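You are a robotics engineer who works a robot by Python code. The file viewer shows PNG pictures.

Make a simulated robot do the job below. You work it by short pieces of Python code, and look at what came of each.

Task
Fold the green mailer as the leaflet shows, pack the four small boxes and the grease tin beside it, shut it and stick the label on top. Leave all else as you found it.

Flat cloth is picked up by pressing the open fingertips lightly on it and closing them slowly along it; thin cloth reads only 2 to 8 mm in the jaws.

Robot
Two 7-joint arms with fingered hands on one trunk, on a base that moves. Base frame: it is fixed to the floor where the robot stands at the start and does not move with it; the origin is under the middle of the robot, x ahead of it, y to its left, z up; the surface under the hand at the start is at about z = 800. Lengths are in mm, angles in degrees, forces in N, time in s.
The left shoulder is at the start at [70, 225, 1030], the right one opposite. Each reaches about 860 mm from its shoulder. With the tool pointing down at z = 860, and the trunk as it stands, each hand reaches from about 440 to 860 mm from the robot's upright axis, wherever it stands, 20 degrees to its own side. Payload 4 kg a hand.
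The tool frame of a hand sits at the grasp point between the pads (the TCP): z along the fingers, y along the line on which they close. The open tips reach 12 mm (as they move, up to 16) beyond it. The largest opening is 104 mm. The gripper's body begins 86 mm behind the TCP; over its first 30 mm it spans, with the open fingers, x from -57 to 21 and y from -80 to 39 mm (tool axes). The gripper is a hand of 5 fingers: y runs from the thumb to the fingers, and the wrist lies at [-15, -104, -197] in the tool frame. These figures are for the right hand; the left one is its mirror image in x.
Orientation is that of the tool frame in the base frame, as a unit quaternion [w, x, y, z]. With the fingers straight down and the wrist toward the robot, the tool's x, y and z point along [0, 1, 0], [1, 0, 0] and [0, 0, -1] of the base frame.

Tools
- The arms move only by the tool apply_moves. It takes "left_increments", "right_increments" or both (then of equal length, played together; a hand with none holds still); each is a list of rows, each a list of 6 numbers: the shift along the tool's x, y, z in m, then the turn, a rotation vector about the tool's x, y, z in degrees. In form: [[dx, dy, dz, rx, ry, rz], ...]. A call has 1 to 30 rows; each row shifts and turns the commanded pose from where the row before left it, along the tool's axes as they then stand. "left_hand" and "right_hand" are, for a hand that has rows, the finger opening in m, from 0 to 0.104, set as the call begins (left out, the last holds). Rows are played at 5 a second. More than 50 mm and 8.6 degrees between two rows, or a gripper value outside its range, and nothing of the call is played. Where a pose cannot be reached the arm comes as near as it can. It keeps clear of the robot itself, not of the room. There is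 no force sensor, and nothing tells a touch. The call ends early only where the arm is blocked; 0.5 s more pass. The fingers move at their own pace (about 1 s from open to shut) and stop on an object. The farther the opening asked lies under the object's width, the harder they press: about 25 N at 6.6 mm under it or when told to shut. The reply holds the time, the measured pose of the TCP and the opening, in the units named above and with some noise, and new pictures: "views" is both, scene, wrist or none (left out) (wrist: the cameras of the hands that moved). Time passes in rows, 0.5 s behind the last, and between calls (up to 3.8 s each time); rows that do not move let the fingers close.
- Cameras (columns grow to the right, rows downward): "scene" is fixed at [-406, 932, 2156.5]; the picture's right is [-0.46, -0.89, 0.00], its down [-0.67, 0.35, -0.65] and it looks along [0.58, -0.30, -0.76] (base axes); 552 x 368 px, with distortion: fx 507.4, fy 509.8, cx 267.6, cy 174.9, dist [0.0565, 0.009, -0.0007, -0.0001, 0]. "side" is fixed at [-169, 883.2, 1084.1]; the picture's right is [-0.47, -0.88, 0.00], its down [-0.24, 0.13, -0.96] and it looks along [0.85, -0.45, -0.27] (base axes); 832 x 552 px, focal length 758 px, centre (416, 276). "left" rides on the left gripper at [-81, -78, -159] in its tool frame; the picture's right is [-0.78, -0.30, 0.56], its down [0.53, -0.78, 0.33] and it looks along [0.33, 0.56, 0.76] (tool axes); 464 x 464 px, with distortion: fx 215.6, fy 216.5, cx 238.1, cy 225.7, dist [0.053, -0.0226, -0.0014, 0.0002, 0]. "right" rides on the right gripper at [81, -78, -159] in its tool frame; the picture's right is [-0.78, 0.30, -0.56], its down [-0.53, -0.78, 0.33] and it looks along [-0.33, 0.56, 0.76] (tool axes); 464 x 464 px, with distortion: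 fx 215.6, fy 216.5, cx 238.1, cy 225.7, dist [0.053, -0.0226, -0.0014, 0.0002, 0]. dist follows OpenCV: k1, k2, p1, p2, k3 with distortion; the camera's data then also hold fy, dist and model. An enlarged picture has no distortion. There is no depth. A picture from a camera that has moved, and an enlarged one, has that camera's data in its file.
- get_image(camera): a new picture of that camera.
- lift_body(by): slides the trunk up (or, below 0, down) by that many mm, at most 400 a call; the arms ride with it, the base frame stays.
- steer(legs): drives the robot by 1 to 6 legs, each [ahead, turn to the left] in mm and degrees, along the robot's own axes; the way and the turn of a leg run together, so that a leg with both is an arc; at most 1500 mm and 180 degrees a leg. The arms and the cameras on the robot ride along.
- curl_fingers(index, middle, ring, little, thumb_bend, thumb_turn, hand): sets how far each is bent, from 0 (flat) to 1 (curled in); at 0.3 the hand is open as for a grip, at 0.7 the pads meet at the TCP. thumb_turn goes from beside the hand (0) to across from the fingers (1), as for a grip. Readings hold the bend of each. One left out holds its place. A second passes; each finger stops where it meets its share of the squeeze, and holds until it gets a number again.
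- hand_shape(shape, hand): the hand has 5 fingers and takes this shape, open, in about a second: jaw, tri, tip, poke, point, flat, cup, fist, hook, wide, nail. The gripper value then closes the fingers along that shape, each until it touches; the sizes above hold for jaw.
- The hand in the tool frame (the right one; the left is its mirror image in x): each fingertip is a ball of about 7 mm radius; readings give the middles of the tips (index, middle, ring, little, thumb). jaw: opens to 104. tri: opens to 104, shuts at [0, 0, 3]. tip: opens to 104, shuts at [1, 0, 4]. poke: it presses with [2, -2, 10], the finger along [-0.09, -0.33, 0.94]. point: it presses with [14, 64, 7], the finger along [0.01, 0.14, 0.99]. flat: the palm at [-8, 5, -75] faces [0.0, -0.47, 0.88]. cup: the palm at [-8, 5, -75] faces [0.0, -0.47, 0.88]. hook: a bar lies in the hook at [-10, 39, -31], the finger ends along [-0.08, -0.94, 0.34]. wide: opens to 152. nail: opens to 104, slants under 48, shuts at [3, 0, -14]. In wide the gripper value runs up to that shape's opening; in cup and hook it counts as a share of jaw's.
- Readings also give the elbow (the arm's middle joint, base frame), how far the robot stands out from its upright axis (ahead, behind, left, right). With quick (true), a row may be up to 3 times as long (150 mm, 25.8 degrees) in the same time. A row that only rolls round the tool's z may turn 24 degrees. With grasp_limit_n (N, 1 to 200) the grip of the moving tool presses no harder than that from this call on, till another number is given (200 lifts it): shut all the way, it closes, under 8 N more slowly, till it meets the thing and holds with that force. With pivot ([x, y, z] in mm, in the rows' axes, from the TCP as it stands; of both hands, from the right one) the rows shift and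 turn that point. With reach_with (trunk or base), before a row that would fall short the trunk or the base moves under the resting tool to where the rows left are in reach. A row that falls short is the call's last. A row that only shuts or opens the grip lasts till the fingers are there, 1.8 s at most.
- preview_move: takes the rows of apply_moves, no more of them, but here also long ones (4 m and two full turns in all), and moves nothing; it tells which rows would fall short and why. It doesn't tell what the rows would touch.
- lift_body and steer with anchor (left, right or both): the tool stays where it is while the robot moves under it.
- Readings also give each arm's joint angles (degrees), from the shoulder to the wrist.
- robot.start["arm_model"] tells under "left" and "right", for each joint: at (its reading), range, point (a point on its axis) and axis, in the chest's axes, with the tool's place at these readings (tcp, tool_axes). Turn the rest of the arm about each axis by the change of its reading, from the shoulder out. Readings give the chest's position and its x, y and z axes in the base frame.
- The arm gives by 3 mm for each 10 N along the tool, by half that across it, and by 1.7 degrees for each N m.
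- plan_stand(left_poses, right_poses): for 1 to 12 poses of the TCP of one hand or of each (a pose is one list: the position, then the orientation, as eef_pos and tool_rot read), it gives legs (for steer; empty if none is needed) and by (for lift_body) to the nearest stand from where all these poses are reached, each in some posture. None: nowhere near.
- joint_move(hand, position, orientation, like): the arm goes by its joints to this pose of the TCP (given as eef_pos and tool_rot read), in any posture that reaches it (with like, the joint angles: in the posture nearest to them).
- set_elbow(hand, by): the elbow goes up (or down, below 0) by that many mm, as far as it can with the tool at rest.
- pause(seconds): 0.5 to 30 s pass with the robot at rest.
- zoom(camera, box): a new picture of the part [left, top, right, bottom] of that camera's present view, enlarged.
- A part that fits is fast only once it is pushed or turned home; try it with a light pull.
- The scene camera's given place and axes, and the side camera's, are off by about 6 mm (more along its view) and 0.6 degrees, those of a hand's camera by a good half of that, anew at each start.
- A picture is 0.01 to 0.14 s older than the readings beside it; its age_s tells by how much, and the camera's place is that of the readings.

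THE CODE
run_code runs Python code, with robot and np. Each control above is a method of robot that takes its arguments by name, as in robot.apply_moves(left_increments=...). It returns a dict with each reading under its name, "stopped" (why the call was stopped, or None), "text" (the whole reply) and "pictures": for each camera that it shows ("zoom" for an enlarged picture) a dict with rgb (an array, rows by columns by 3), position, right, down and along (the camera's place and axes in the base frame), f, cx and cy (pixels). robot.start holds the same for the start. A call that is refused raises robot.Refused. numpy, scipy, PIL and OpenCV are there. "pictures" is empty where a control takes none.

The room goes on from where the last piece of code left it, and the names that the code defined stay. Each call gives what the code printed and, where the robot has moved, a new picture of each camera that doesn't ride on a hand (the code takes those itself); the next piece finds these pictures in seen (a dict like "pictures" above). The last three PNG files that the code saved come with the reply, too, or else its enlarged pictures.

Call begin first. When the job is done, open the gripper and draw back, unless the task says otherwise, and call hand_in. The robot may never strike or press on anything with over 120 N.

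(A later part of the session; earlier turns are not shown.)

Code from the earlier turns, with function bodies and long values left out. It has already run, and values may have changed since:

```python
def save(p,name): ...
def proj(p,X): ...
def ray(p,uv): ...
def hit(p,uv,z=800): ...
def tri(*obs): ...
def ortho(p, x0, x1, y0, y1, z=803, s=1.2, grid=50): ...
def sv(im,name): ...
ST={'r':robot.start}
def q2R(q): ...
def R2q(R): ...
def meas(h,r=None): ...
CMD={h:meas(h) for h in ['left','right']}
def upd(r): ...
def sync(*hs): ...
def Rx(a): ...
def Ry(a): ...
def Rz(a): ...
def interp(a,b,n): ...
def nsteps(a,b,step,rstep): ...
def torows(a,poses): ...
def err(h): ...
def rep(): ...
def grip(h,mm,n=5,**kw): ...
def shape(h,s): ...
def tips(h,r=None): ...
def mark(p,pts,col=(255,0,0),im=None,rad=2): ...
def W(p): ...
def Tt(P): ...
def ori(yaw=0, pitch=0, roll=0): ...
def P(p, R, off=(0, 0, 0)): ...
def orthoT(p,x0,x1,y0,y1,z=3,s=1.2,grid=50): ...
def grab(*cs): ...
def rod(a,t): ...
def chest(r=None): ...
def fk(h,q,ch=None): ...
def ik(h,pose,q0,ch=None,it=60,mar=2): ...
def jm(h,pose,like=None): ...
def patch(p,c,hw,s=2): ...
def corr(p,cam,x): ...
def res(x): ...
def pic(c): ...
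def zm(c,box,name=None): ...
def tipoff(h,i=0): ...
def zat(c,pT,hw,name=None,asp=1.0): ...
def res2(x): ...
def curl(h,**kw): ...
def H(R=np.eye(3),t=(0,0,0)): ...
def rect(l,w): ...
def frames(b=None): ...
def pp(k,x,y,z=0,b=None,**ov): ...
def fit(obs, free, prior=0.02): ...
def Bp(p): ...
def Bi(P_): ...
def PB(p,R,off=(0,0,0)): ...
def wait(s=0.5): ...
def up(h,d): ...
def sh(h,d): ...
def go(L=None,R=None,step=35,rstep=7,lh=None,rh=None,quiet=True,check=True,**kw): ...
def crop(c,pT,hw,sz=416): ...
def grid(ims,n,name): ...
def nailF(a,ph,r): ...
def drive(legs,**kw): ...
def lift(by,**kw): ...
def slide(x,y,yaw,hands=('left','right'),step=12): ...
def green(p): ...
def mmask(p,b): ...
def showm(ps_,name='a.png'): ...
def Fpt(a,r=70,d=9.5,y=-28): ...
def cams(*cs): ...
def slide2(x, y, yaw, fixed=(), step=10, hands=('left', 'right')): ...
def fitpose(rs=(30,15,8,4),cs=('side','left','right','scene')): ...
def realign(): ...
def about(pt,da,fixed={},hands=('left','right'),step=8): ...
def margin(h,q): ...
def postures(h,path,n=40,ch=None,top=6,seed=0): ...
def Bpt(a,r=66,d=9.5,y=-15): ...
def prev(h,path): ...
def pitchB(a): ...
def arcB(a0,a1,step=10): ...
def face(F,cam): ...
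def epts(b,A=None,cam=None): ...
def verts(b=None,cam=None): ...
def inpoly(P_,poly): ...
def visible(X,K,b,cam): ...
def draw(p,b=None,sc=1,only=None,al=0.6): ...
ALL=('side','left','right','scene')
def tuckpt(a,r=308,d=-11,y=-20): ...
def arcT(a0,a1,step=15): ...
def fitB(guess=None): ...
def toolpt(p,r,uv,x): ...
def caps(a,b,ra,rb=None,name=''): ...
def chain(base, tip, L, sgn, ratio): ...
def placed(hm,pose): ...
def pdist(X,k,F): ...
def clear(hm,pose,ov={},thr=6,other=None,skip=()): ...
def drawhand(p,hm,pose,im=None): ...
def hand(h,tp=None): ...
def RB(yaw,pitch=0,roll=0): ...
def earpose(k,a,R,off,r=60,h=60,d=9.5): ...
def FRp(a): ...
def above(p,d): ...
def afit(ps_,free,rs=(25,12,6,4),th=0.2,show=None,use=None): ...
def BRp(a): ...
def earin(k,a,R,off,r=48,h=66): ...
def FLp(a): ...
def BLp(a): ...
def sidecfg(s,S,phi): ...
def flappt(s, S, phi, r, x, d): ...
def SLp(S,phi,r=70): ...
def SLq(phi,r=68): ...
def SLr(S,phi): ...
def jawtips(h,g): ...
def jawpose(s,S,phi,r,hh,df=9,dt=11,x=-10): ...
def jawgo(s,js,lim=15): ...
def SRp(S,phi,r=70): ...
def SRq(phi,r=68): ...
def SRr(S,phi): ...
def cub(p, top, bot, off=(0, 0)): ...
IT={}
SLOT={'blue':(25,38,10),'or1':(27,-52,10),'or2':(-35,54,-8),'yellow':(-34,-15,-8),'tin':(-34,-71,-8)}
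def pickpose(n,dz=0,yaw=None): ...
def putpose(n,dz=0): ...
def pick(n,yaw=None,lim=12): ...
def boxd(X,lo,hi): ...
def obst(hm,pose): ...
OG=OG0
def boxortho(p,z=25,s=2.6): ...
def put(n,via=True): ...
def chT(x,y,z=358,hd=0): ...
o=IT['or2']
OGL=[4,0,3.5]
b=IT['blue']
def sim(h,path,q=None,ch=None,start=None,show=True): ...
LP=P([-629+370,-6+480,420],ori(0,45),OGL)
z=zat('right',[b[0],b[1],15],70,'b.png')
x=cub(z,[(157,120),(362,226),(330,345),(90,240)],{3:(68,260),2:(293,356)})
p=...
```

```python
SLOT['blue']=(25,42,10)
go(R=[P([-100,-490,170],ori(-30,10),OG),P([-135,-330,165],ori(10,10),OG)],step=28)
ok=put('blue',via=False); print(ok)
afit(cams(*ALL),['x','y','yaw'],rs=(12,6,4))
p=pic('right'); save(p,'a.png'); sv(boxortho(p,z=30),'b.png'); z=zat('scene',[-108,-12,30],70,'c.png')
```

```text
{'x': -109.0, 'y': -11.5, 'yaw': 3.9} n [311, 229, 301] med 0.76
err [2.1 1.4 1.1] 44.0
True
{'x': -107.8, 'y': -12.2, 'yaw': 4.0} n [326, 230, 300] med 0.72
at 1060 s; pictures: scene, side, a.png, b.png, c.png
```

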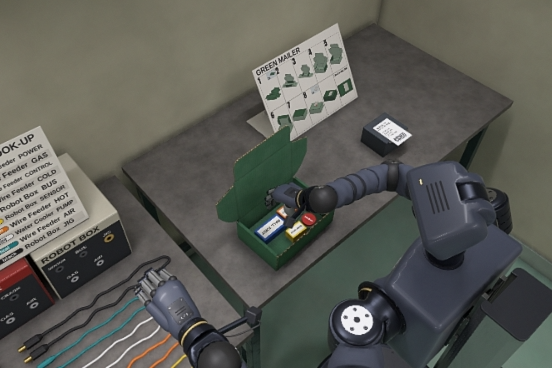

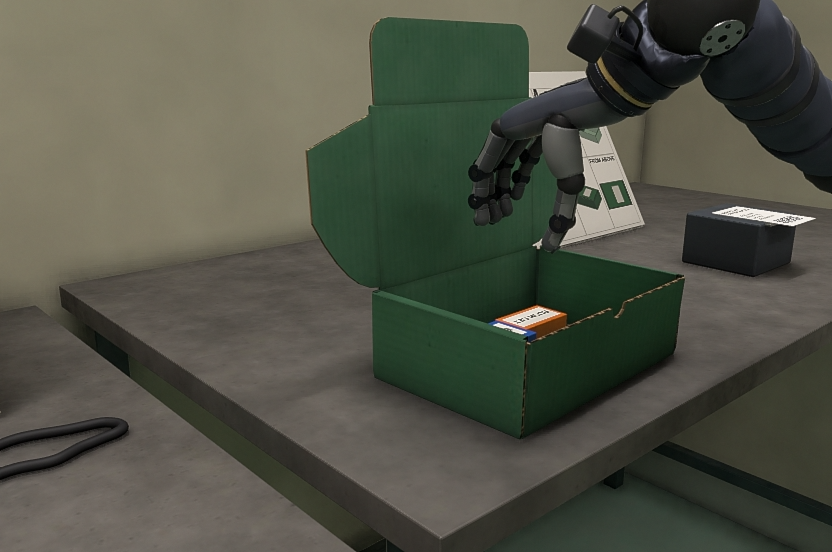

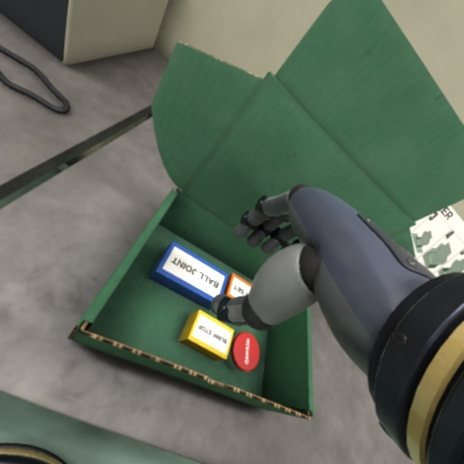

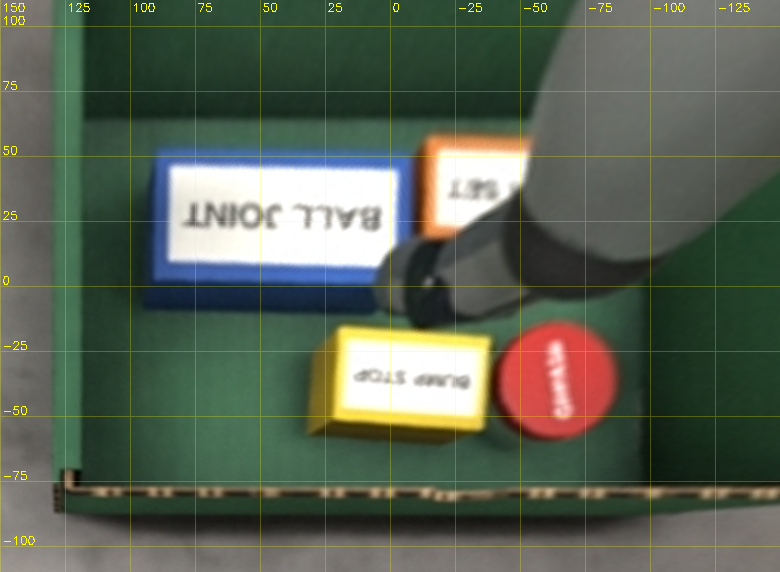

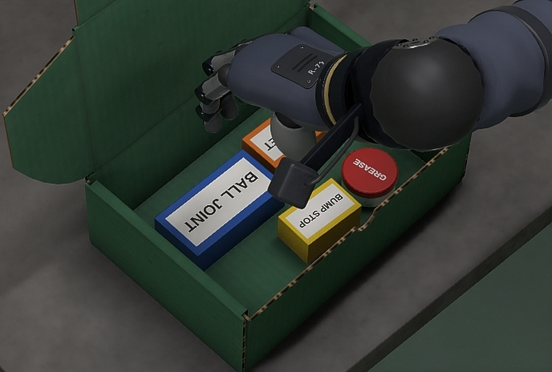

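```python
go(R=PB([-35,42,150],ori(0,10),OG))
shape('right','poke'); wait(2.5); print(ST['r']['right_fingertips'])
hm=hand('right'); tp=np.array(ST['r']['right_fingertips'][0])
ITB={'yellow':([-52,-40,0],[-15,21,30]),'tin':([-59,-93,0],[-12,-44,25]),'or1':([18,-86,0],[59,-15,27]),'blue':([2,-6,0],[52,92,32])}
def itc(hm,pose,items=None):
    X=np.array([Bi(W(x)) for x in placed(hm,pose)]); out=[]
    for k,(lo,hi) in (items or ITB).items():
        d=boxd(X,lo,hi)-hm[1]; out.append(f"{k}:{hm[2][d.argmin()]}:{d.min():.0f}")
    return ' '.join(out)
for pt in (5,15):
  for x_ in (-14,20):
    ps_=PB([x_,44,20],ori(0,pt),tp); print(pt,x_,clear(hm,ps_,thr=12),'|',itc(hm,ps_))
p=pic('side'); zat('side',[-140,30,190],150,'a.png')
```

```text
[[2.0, -0.1, 2.3], [-8.1, -3.9, -47.2], [-26.0, -7.5, -55.3], [-37.3, -9.1, -60.2], [5.5, -3.2, -41.2]]
5 -14 floor:index3:10 | yellow:index3:16 tin:little1:53 or1:ring1:37 blue:index2:-2
5 20 floor:index3:10 | yellow:ring2:31 tin:little2:59 or1:ring1:33 blue:index2:-8
15 -14 floor:index3:10 | yellow:index3:16 tin:little1:54 or1:ring1:41 blue:index2:1
15 20 floor:index3:10 | yellow:ring2:25 tin:little2:55 or1:ring1:35 blue:index3:-8
at 1065 s; pictures: scene, side, a.png
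```

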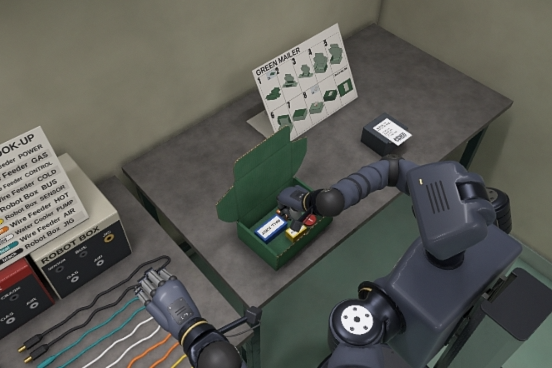

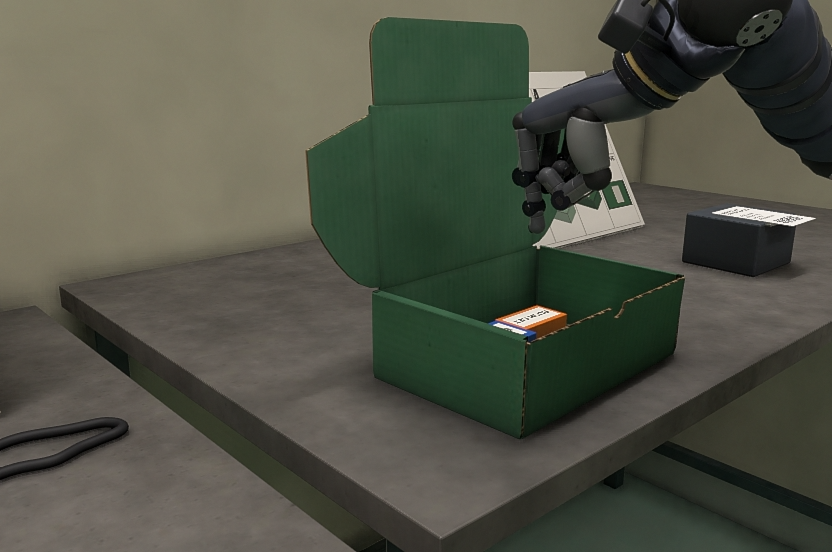

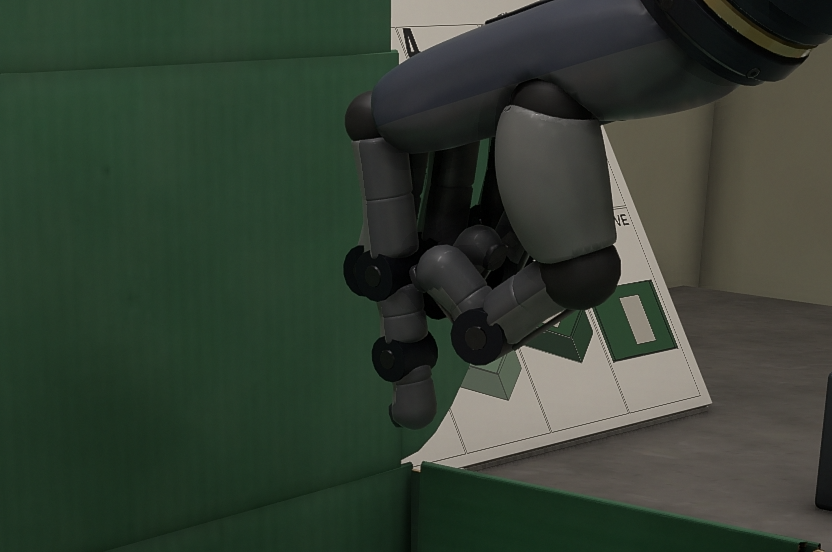

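```python
Rp=ori(0,12)
go(R=[PB([-24,44,100],Rp,tp),PB([-24,44,21],Rp,tp)],step=16)
go(R=PB([17,44,21],Rp,tp),step=5); print(err('right'))
go(R=[PB([0,44,24],Rp,tp),PB([-20,44,150],Rp,tp)],step=20)
afit(cams(*ALL),['x','y','yaw'],rs=(12,6,4))
p=pic('right'); sv(boxortho(p,z=30),'b.png')
```

```text
(array([2.3, 1.7, 1.8]), array([ 0.1, -0.1,  0. ]))
{'x': -110.7, 'y': -10.7, 'yaw': 4.2} n [332, 232, 293] med 0.76
at 1072 s; pictures: scene, side, b.png
```

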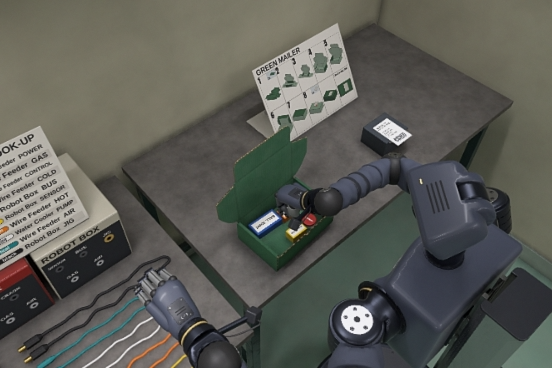

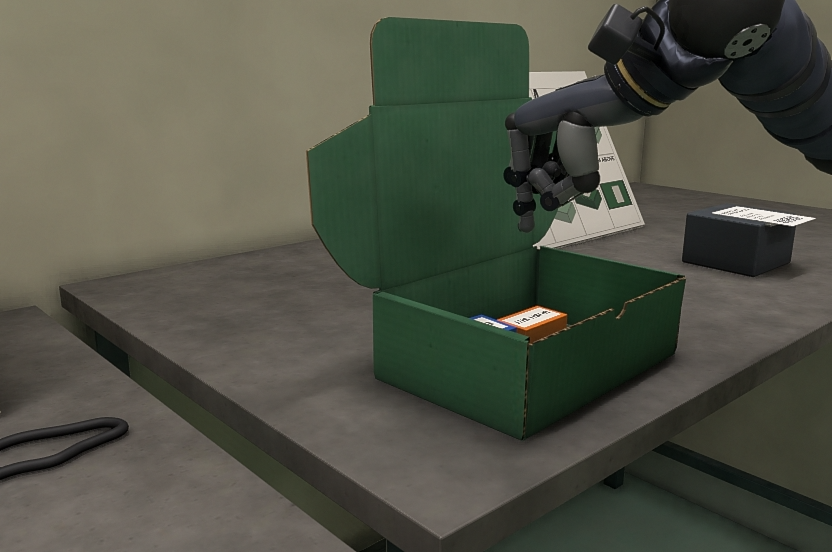

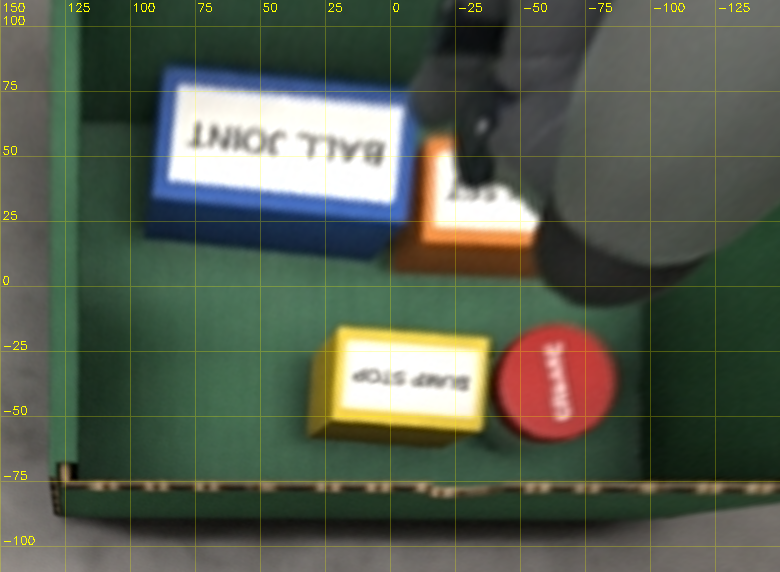

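```python
ITB['blue']=([25,-8,0],[82,92,32])
go(R=[PB([-60,0,190],ori(0,12),tp),P([-150,-280,200],ori(40,0,-10),OG)],step=30)
shape('right','jaw'); grip('right',60,n=3)
go(R=P([-629+490,-6-250,210],ori(60,0,-15),OG))
r=upd(robot.set_elbow(hand='right',by=-70)); rep(); print(Tt(r['right_elbow']),Tt(r['left_elbow']),r['stands out'])
drive([[-150,0]])
```

```text
left pos [ 122.2  895.6 1220.3] err [ 2.  -0.2 -1.9] rot [0.1 0.1 0. ] gap 49.5 elb [-367.8, 779.2, 1183.3] q [86.1, 132.7, -61.0, 130.2, 106.4, -26.0, 3.0]
right pos [ 406.3  222.1 1012.6] err [0.3 2.4 0.3] rot [ 0.1  0.2 -0.3] gap 60.0 elb [195.9, -92.9, 1054.6] q [45.6, 59.2, -26.3, 121.4, 78.3, -81.1, -17.9]
[-421.3 -507.6  254.6] [-762.4  473.2  383.3] [550.0, 270.0, 553.0, 585.0]
robot [-270.7, 311.6, 13.3] [-777.1   -4.3  363.5]
at 1082 s; pictures: scene, side
```

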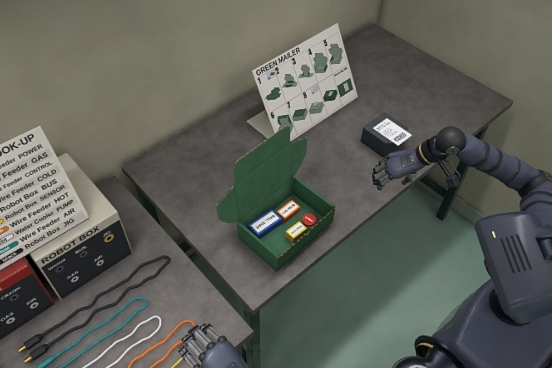

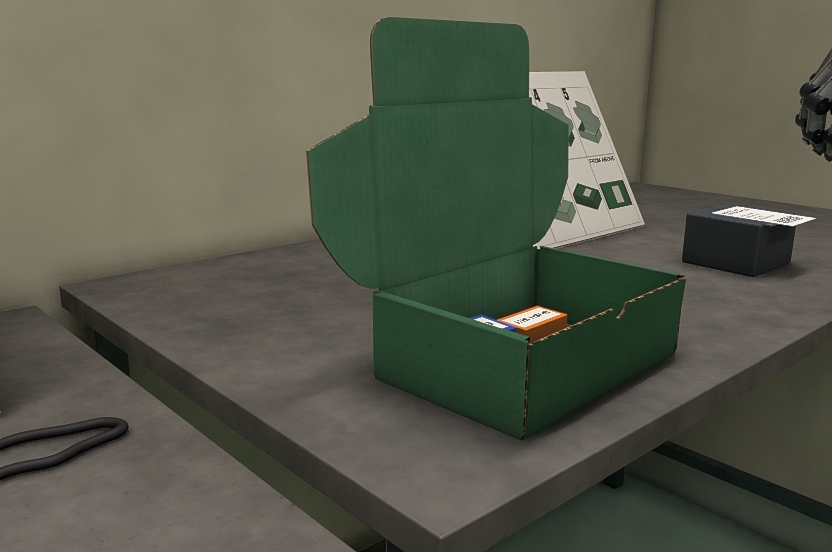

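```python
z=zm('scene',[420,150,552,300],'a.png')
p=pic('scene')
print(Tt(hit(p,(470,216),0)),Tt(hit(p,(500,238),0)),Tt(hit(p,(512,102),800)),Tt(hit(p,(374,23),800)))
drive([[0,-90],[250,0]])
p=pic('right'); save(p,'b.png')
```

```text
[ -285.2 -1161.6  -800. ] [ -458.6 -1158.8  -800. ] [ -249.5 -1076.3     0. ] [  462.9 -1083.9     0. ]
robot [-210.8, 66.2, -76.5] [-777.8 -253.9  363. ]
at 1088 s; pictures: scene, side, a.png, b.png
```

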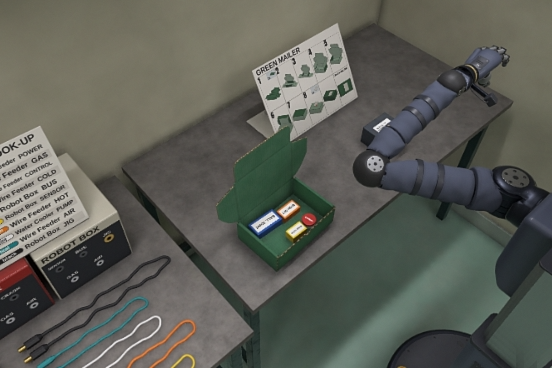

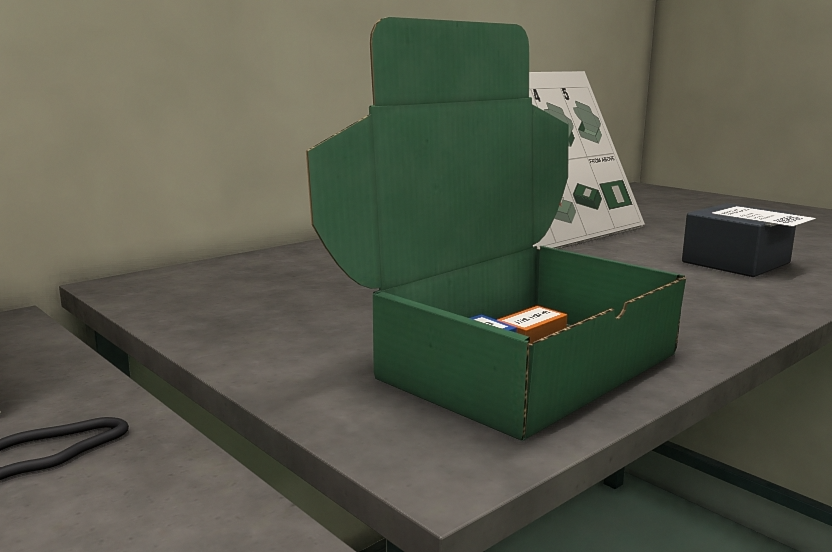

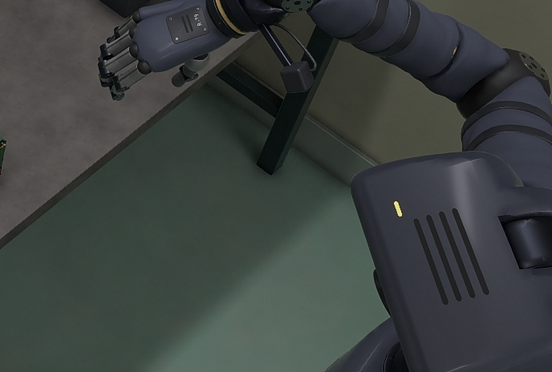

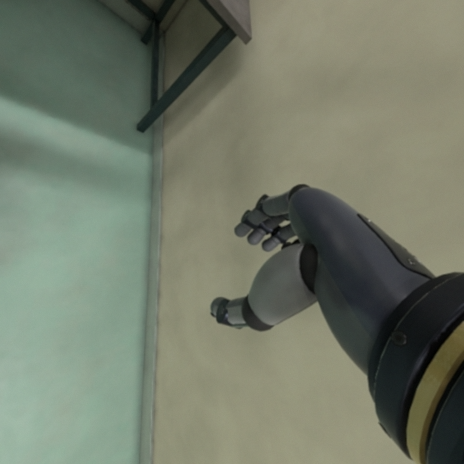

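```python
for uv in [(153,200),(148,350),(145,440),(140,128)]: print(Tt(hit(p,uv,0)).round())
print(Tt(hit(p,(251,38),800)))
```

```text
[ -590. -1154.  -800.]
[-1367. -1164.  -800.]
[-1735. -1170.  -800.]
[ -173. -1063.  -800.]
[ -239.9 -1094.3     0. ]
at 1088 s; pictures: none, as the robot has not moved
```

```python
drive([[216,0],[0,90],[300,0]])
print(Tt(ST['r']['right_elbow']),Tt(ST['r']['left_elbow']),Tt(meas('right')[0]),Tt(meas('left')[0]))
save(pic('right'),'a.png'); save(pic('left'),'b.png')
```

```text
robot [131.0, -88.3, 10.9] [-482.7 -489.6  363. ]
[ -297.7 -1003.1   252.6] [-596.2   -2.4  384.9] [  -8.7 -758.1  212.7] [-93.8 -31.3 422. ]
at 1095 s; pictures: scene, side, a.png, b.png
```

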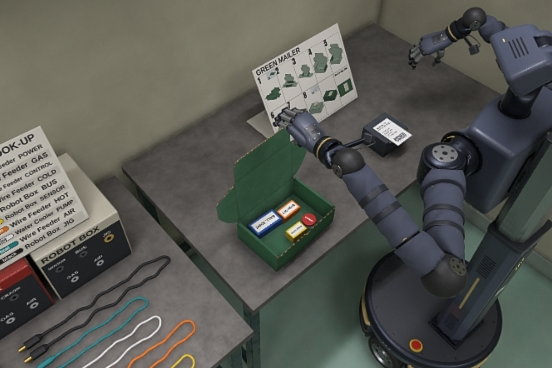

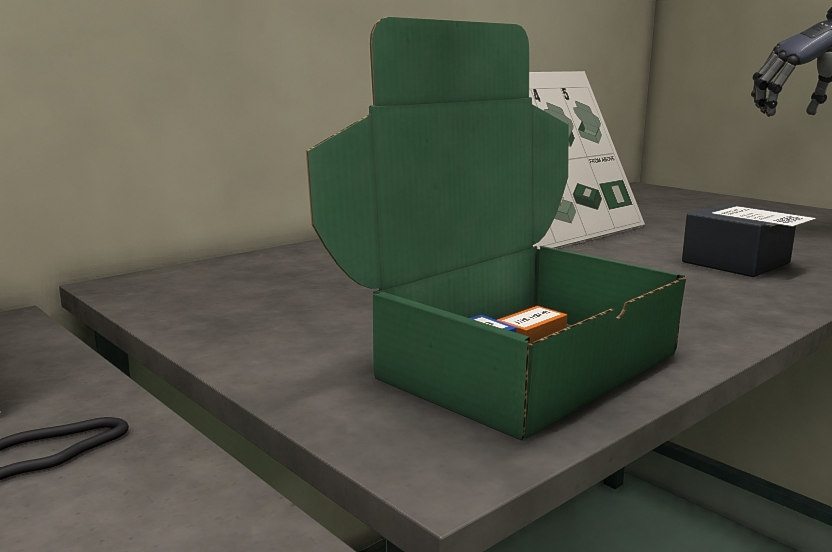

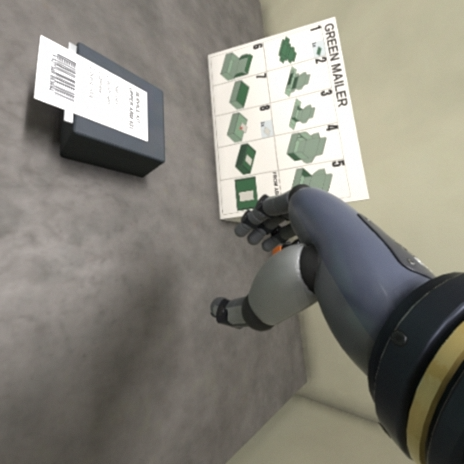

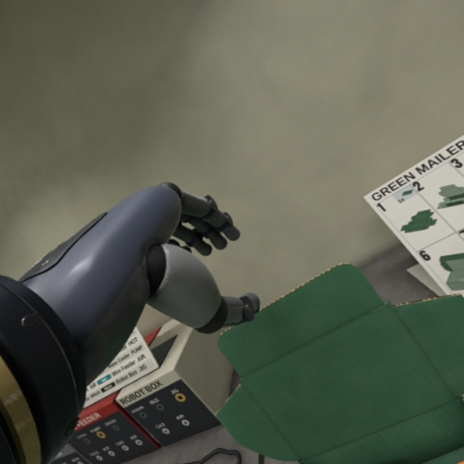

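```python
go(R=P([10,-800,200],ori(62,0,-20),OG))
drive([[150,0]])
Rg=ori(71.7,0,-25)
sim('right',[P([300,-800,170],Rg,OG),P([o[0]-40,o[1]-25,110],Rg,OG),P([o[0],o[1],16],Rg,OG)])
go(R=P([290,-800,170],Rg,OG))
p=pic('right'); save(p,'a.png'); z=zat('right',[o[0],o[1],12],60,'b.png')
```

```text
robot [281.6, -58.4, 10.7] [-331.5 -496.8  362.1]
right [ 54.  44. -33.  87.  76. -75. -59.] e 0.0 mar 31 elb [ -76. -957.  232.] wr [ 196. -876.  357.]
right [ 58.  31. -38.  67.  71. -68. -67.] e 0.0 mar 43 elb [ -29. -899.  222.] wr [ 267. -841.  297.]
right [ 58.  20. -39.  44.  71. -57. -82.] e 0.1 mar 42 elb [  -2. -840.  210.] wr [ 307. -816.  203.]
at 1099 s; pictures: scene, side, a.png, b.png
```

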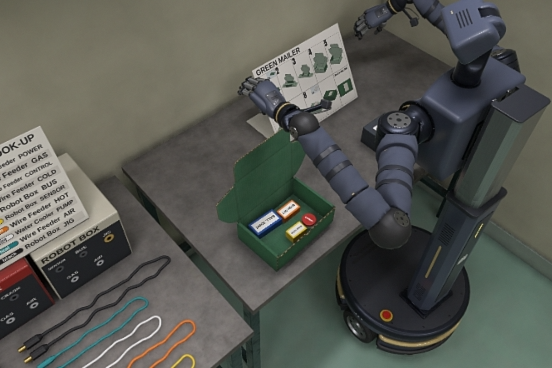

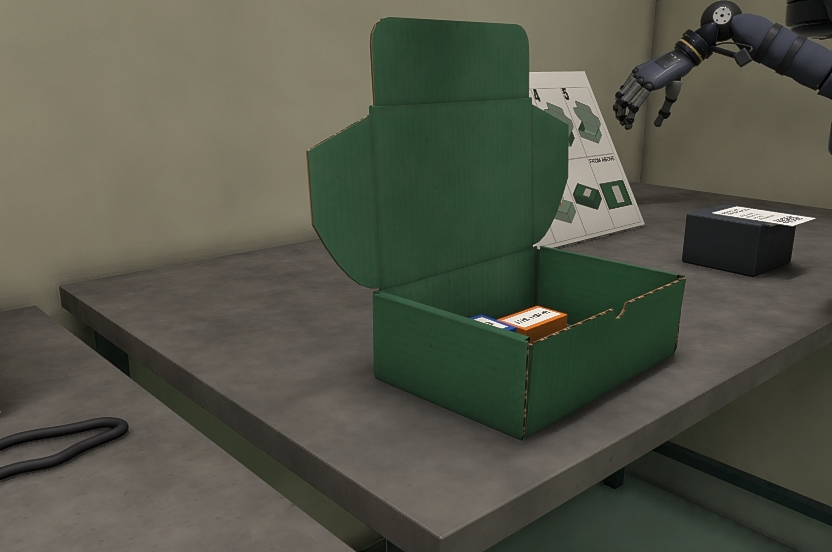

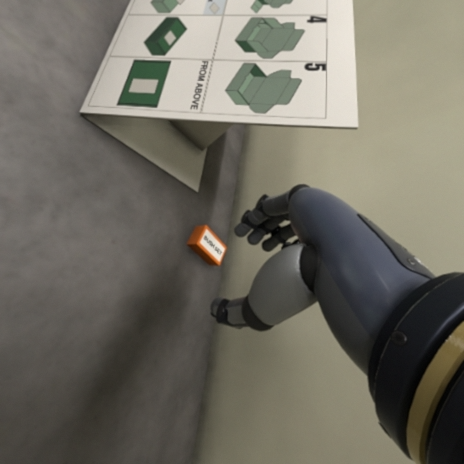

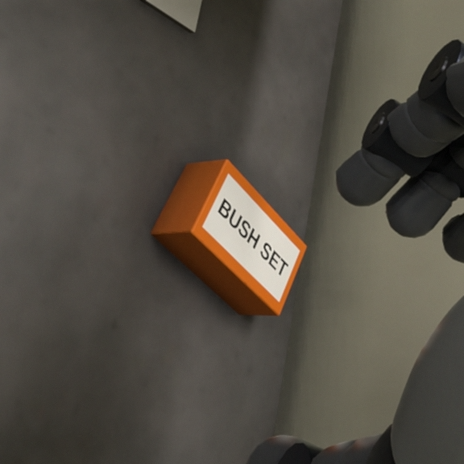

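```python
x=cub(z,[(227,159),(306,248),(279,315),(191,232)],{3:(152,234),0:(188,164),2:(246,315)})
print(IT['or2'])
print('table back edge',[Tt(hit(z,uv,800)).round() for uv in [(348,10),(322,170),(283,420)]],'leaflet base corner',Tt(hit(z,(196,31),800)).round(), Tt(hit(p,(81,113),800)).round())
z2=zm('right',[70,70,270,270],'a.png'); z3=zm('right',[70,0,230,160],'b.png')
save(pic('left'),'c.png')
```

```text
[ 413.7 -742.1  -17.7   71.5   39.2   22.7] px 2.0
[ 411.1 -740.1  161.7   72.1   39.1   23.5]
table back edge [array([ 487., -574.,    0.]), array([ 485., -679.,    0.]), array([ 485., -817.,    0.])] leaflet base corner [ 372. -649.    0.] [ 179. -651.    0.]
at 1099 s; pictures: a.png, b.png, c.png
```

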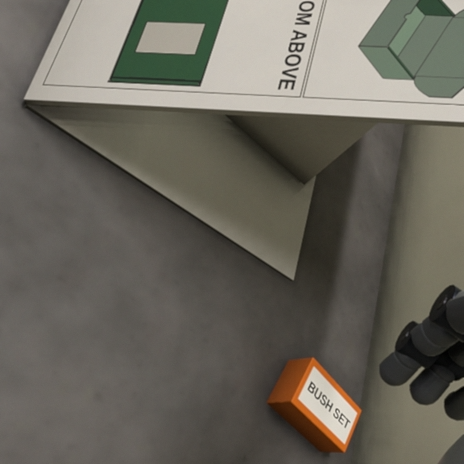

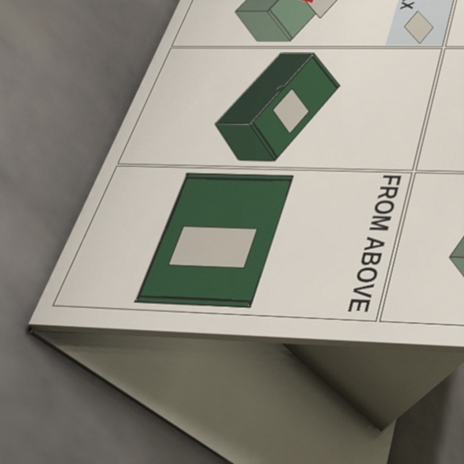

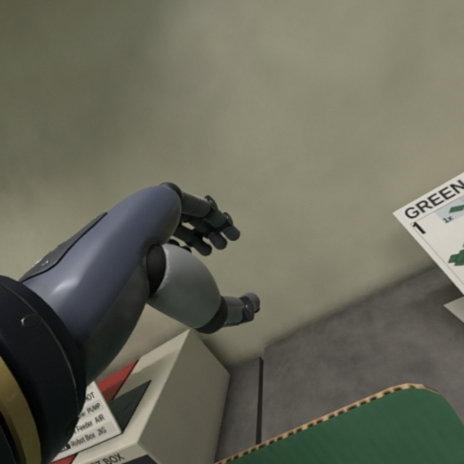

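```python
IT['or2'][:3]=[413,-741.5,162.2]; o=IT['or2']
Rg=ori(72.2,-3,-20); OG2=[-2,0,3.5]
def pk2(dz=0,dx=0,dy=0): return P([o[0]+dx,o[1]+dy,15.5+dz],Rg,OG2)
hm=hand('right'); X=placed(hm,pk2())
print('maxX',(X[:,0]+hm[1]).max().round(),'maxY',(X[:,1]+hm[1]).max().round(),'minz',(X[:,2]-hm[1]).min().round(1))
sim('right',[pk2(70,-15,-10),pk2(30),pk2()])
def pt2(dz=0,x=-22,y=58): return PB([x,y,15.5+3.2+dz],ori(0,-3,-20),OG2)
for g_ in (35,46):
    hm=hand('right',jawtips('right',g_))
    for x_ in (-28,-22): print(g_,x_,clear(hm,pt2(0,x_),thr=14),'|',itc(hm,pt2(0,x_)))
postures('right',[P([-135,-330,165],ori(10,-3,-20),OG2),pt2(120),pt2(0)],n=15,ch=chT(-629,-6,360),top=3);
postures('right',[P([-135,-330,165],ori(10,-3,-20),OG2),pt2(120),pt2(0)],n=15,ch=chT(-640,100,360),top=3);
```

```text
maxX 464.0 maxY -675.0 minz 2.7
right [ 65.  23. -41.  48.  71. -69. -74.] e 0.1 mar 41 elb [   9. -854.  245.] wr [ 315. -824.  284.]
right [ 66.  17. -41.  36.  71. -64. -81.] e 0.1 mar 34 elb [  20. -825.  245.] wr [ 330. -814.  244.]
right [ 65.  15. -41.  31.  72. -61. -85.] e 0.1 mar 29 elb [  21. -815.  239.] wr [ 330. -814.  214.]
35 -28 floor:index2:13 floor:index3:5 floor:middle3:10 floor:thumb3:10 F:thumb1:11 F:thumb2:11 F:thumb3:12 table:index3:7 | yellow:ring3:12 tin:little3:68 or1:little3:43 blue:middle2:2
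35 -22 floor:index2:13 floor:index3:5 floor:middle3:10 floor:thumb3:10 table:index3:7 | yellow:ring3:17 tin:little3:69 or1:little3:41 blue:middle2:-3
46 -28 floor:index2:14 floor:index3:5 floor:middle3:10 floor:thumb3:10 F:thumb1:8 F:thumb2:7 F:thumb3:8 table:index3:7 | yellow:ring3:16 tin:little3:69 or1:little3:41 blue:middle2:-2
46 -22 floor:index2:14 floor:index3:5 floor:middle3:10 floor:thumb3:10 F:thumb2:13 F:thumb3:14 table:index3:7 | yellow:ring3:21 tin:little3:70 or1:little3:40 blue:middle2:-7
17 j 4 [ 106.   70. -107.  126.   55.  -74.   45.] -> [  85.   -3. -110.   90.   51.  -89.   89.] elbow [-429. -534.  390.] [-232. -196.  325.]
17 j 4 [ 106.   70. -108.  126.   55.  -74.   45.] -> [  85.   -3. -111.   90.   51.  -89.   90.] elbow [-429. -534.  391.] [-232. -195.  327.]
7 j 6 [ 85.  70. -84. 126.  53. -80.  41.] -> [ 74.   0. -98.  90.  38. -98.  80.] elbow [-429. -535.  351.] [-243. -212.  264.]
20 j 4 [ 105.   82. -106.  116.   60.  -65.   25.] -> [  86.   15. -111.  104.   45.  -88.   87.] elbow [-505. -449.  372.] [-249. -195.  328.]
20 j 4 [ 107.   82. -108.  116.   60.  -65.   25.] -> [  86.   15. -112.  104.   46.  -87.   88.] elbow [-505. -449.  374.] [-248. -193.  333.]
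12 j 6 [ 90.  82. -89. 116.  59. -67.  24.] -> [  76.   18. -101.  104.   38.  -94.   80.] elbow [-505. -449.  360.] [-260. -208.  281.]
at 1099 s; pictures: none, as the robot has not moved
```

```python
drive([[15,0]])
go(R=[pk2(90,-25,-15),pk2(45,-5,-2)],step=22); wait(0.5)
z=zat('right',[o[0],o[1],20],90,'a.png')
go(R=pk2(0),step=8); e=err('right'); print(e)
if np.linalg.norm(e[0])<6:
    r=grip('right',0,n=8,grasp_limit_n=12); print(r['right_finger_gap'],r['right_fingertips'])
    go(R=pk2(30,-3),step=8); print(ST['r']['right_finger_gap'])
z=zat('right',[o[0],o[1],40],90,'b.png')
```

```text
robot [294.5, -59.6, 10.6] [-316.3 -496.8  362.7]
(array([ 0.6,  0.4, -1. ]), array([-0.1, -0.1, -0.2]))
34.0 [[6.5, 22.7, 3.5], [-10.8, 22.2, 3.9], [-27.6, 21.4, -0.3], [-43.0, 21.1, -12.4], [-0.2, -27.6, 3.1]]
33.7
at 1109 s; pictures: scene, side, a.png, b.png
```

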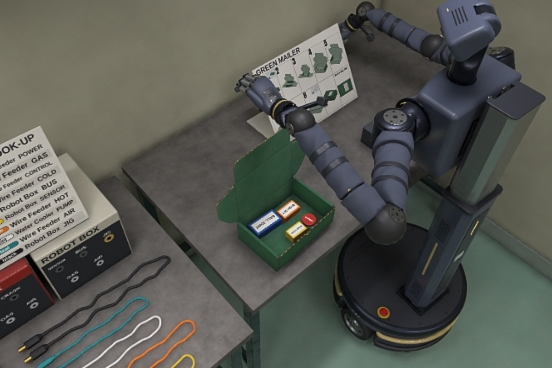

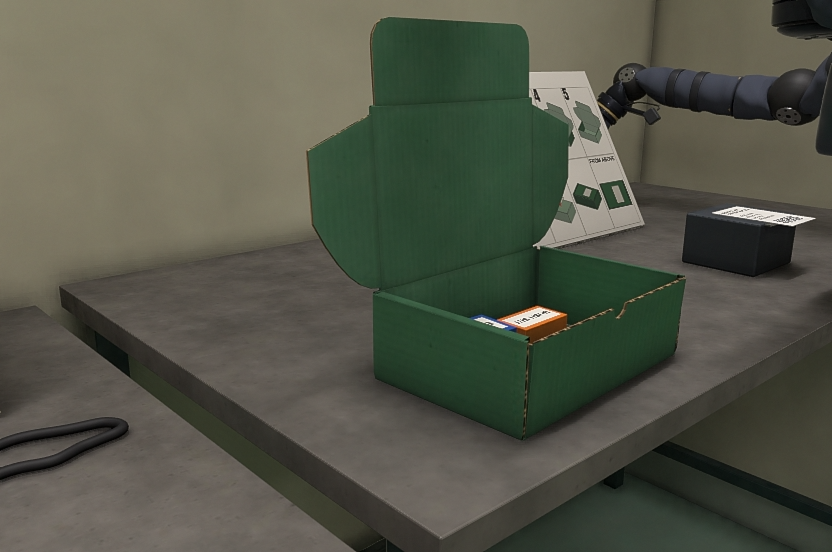

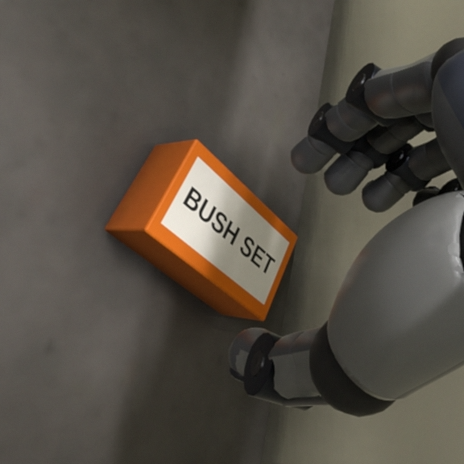

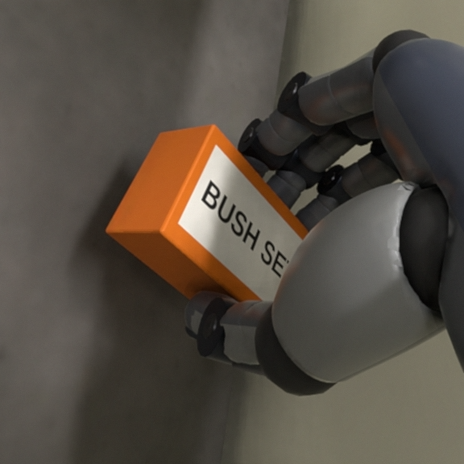

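```python
go(R=[pk2(90,-30,-20),P([280,-800,180],Rg,OG2)],step=22)
drive([[-300,0]])
c=Tt(ST['r']['chest position'])
go(R=P([c[0]+500,c[1]-270,200],ori(55,-3,-20),OG2))
print(ST['r']['stands out'],ST['r']['right_finger_gap'])
drive([[-165,0]])
hd=ST['r']['robot x, y, heading'][2]-13.7; c=Tt(ST['r']['chest position'])
drive([[0,90-hd]])
hd=ST['r']['robot x, y, heading'][2]-13.7; c=Tt(ST['r']['chest position']); print(hd,c)
drive([[-5-c[1],0]])
hd=ST['r']['robot x, y, heading'][2]-13.7
drive([[0,-hd]])
print(ST['r']['right_finger_gap'])
```

```text
robot [-8.0, -110.9, 11.0] [-627.  -482.6  361.5]
[567.0, 270.0, 554.0, 569.0] 32.2
robot [-170.0, -148.6, 10.7] [-790.9 -474.3  361.7]
robot [-169.5, -147.6, 105.0] [-791.2 -473.9  361.4]
91.3 [-791.2 -473.9  361.4]
robot [-292.8, 308.2, 104.7] [-800.7   -0.9  362.3]
robot [-294.8, 311.3, 12.7] [-800.5    1.5  361.6]
32.3
at 1128 s; pictures: scene, side
```

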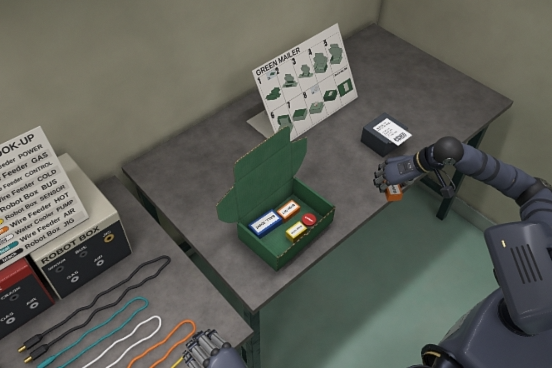

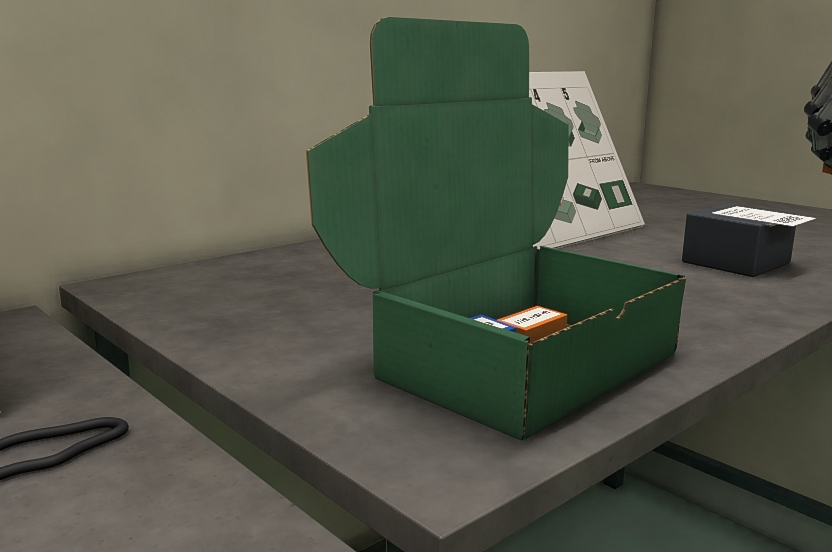

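```python
drive([[165,0]])
r=upd(robot.set_elbow(hand='right',by=125)); rep()
sim('right',[P([-150,-150,175],ori(15,-3,-20),OG2),pt2(120,-32),pt2(0,-30)])
go(R=[P([-150,-150,175],ori(15,-3,-20),OG2),pt2(115,-32)],step=28,quiet=False)
afit(cams(*ALL),['x','y','yaw','F','B'],rs=(12,6,4))
zat('side',Tt(CMD['right'][0]),130,'a.png'); z=zat('right',Tt(CMD['right'][0]),110,'b.png'); print(ST['r']['right_fingertips'])
```

```text
robot [-132.5, 350.9, 13.1] [-628.3   -1.7  361.8]
left pos [ 120.5  896.4 1222.4] err [-6.2 -1.8  2.1] rot [ 0.1 -0.2  0.1] gap 49.5 elb [-374.7, 786.8, 1185.7] q [86.3, 132.5, -60.9, 130.0, 106.6, -26.3, 2.8]
right pos [ 421.7  227.9 1000. ] err [-3.1 -1.6  2.9] rot [ 0.1 -0.5 -0.1] gap 32.7 elb [189.8, -112.8, 1164.1] q [89.3, 68.2, -82.6, 120.2, 79.1, -59.8, -9.8]
right [ 90.  40. -87. 125.  53. -95.  60.] e 0.0 mar 17 elb [-303. -427.  361.] wr [-256. -120.  373.]
right [  86.    1.  -90.   96.   50. -106.   78.] e 0.0 mar 9 elb [-238. -216.  338.] wr [-245.   94.  337.]
right [  76.   -0. -101.   90.   40.  -97.   82.] e 0.0 mar 11 elb [-248. -210.  277.] wr [-243.   94.  217.]
left pos [ 119.8  896.2 1222. ] err [-6.9 -2.   1.7] rot [ 0.1 -0.2  0.1] gap 49.5 elb [-370.6, 785.9, 1183.0] q [86.8, 132.2, -60.9, 129.9, 106.2, -27.0, 3.2]
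right pos [328.4 511.7 937.2] err [-2.5 -0.1  0.9] rot [-0.  -0.4  0. ] gap 32.7 elb [306.9, 235.9, 1154.6] q [89.1, 0.4, -94.0, 97.1, 53.6, -103.9, 81.5]
{'x': -110.9, 'y': -10.9, 'yaw': 4.0, 'F': 87.6, 'B': 86.2} n [308, 173, 304] med 0.74
[[6.0, 22.5, 4.7], [-10.8, 22.2, 3.9], [-27.8, 21.6, 0.6], [-43.0, 21.1, -12.4], [-1.0, -27.0, 3.2]]
at 1135 s; pictures: scene, side, a.png, b.png
```

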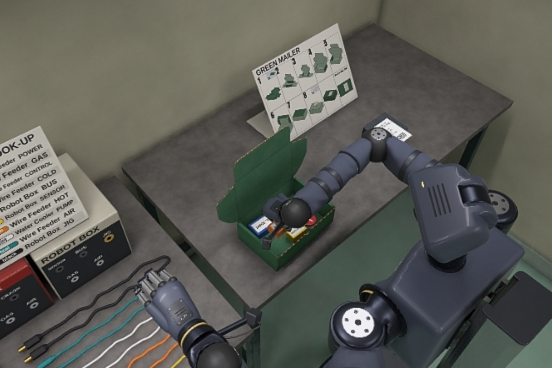

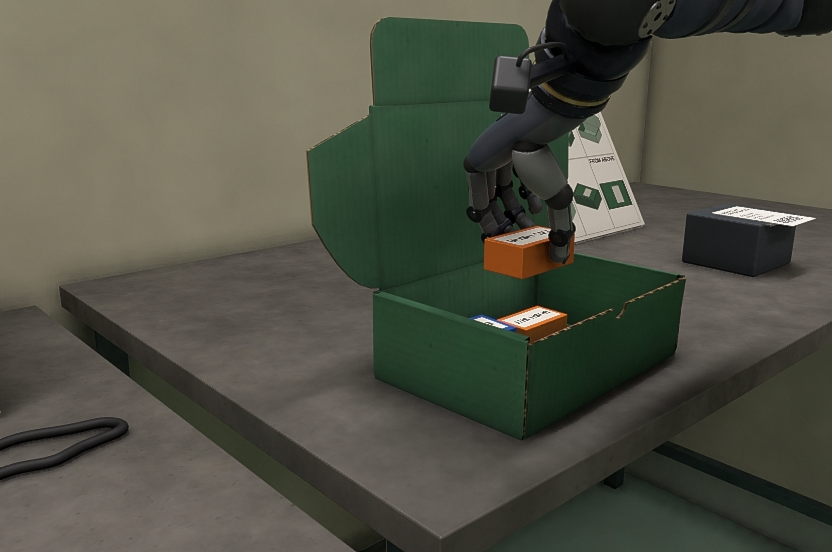

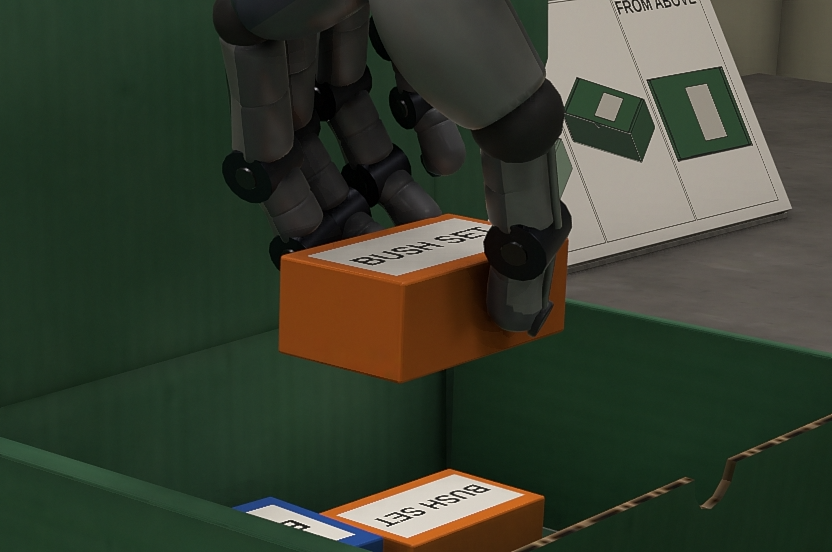

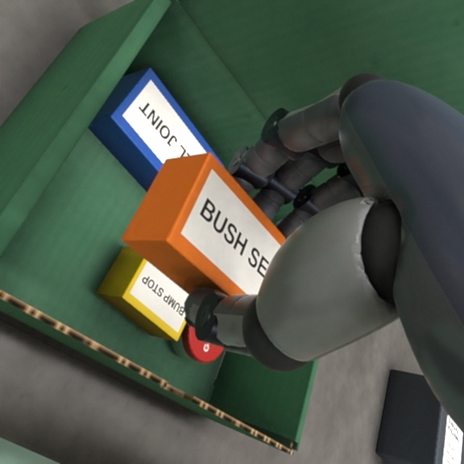

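```python
c1,c2=Bi(hit(z,(211,152),800+142)),Bi(hit(z,(172,240),800+142)); print(c1,c2,'yellow end',Bi(hit(z,(146,259),830)),Bi(hit(z,(123,291),830)), 'blue front',Bi(hit(z,(120,118),833)))
yy=58+ (95.5-(c1[1]+c2[1])/2); yy=float(np.clip(yy,55,63)); print(yy)
go(R=[pt2(80,-30,yy),pt2(34,-30,yy)],step=14); okk=True
for dz in (26,19,12,5,-0.5):
    go(R=pt2(dz,-30,yy),step=5); e=err('right')[0]; print(dz,e)
    if e[2]>5: okk=False; go(R=pt2(dz+12,-30,yy),step=5); break
z=zat('right',Tt(CMD['right'][0]),130,'b.png'); zat('scene',Tt(CMD['right'][0]),60,'a.png');
```

```text
[-15.2  96.6 142. ] [-54.6  95.9 142. ] yellow end [-23.4  16.8  30. ] [-47.8  22.   30. ] blue front [36.5 84.6 33. ]
57.25731222911719
26 [-1.3 -0.8  2.5]
19 [-3.1 -0.2  2.4]
12 [-3.1 -1.1  2.4]
5 [-0.8 -2.   2.6]
-0.5 [-1.5 -1.8  3.5]
at 1140 s; pictures: scene, side, b.png, a.png
```

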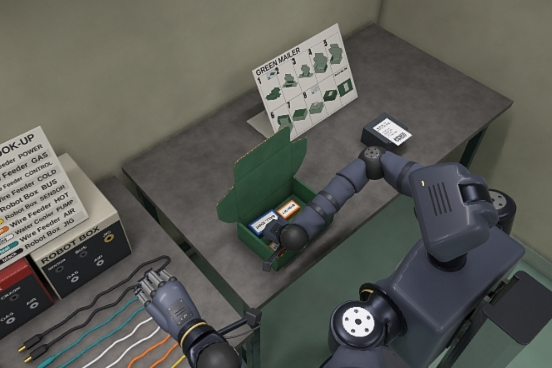

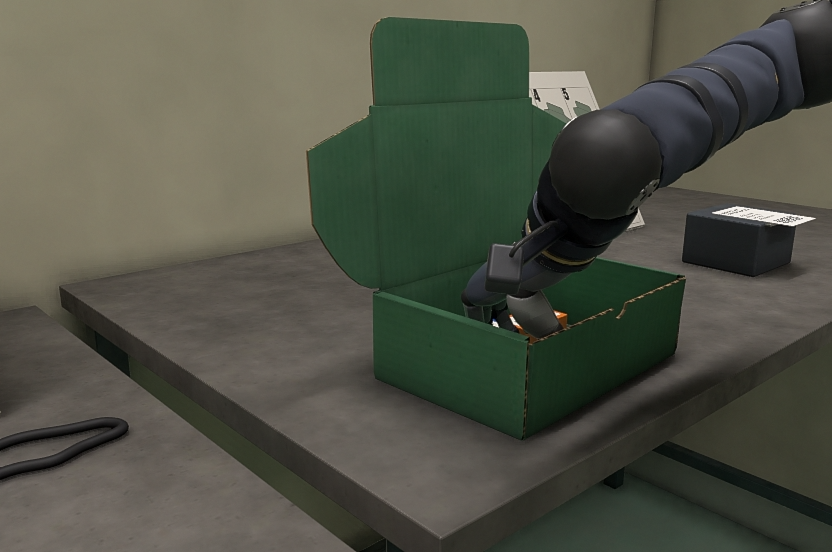

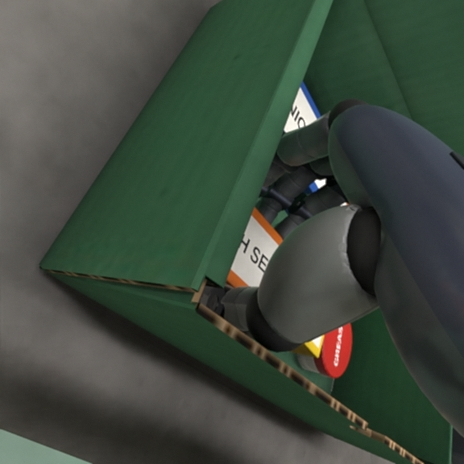

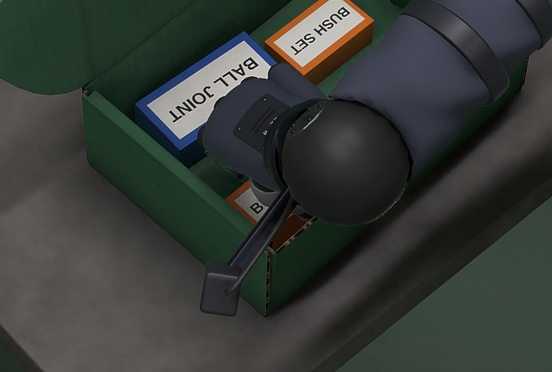

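```python
go(R=pt2(-1.5,-30,yy),step=5); print(err('right'))
grip('right',44,n=5); go(R=pt2(35,-28,yy),step=9); go(R=[pt2(90,-28,yy),PB([-50,0,170],ori(0,0),OG2)],step=22)
afit(cams(*ALL),['x','y','yaw','F','B'],rs=(12,6,4))
p=pic('right'); sv(boxortho(p,z=27),'b.png')
go(R=P([-20,-380,190],ori(0,45),OG2))
p=pic('right'); save(p,'c.png'); zat('scene',[-108,-12,30],70,'a.png');
```

```text
(array([-2.7, -1. ,  2.7]), array([-0. , -0.4,  0.2]))
{'x': -110.2, 'y': -11.0, 'yaw': 4.1, 'F': 87.1, 'B': 86.1} n [340, 237, 302] med 0.71
at 1150 s; pictures: scene, side, b.png, c.png, a.png
```

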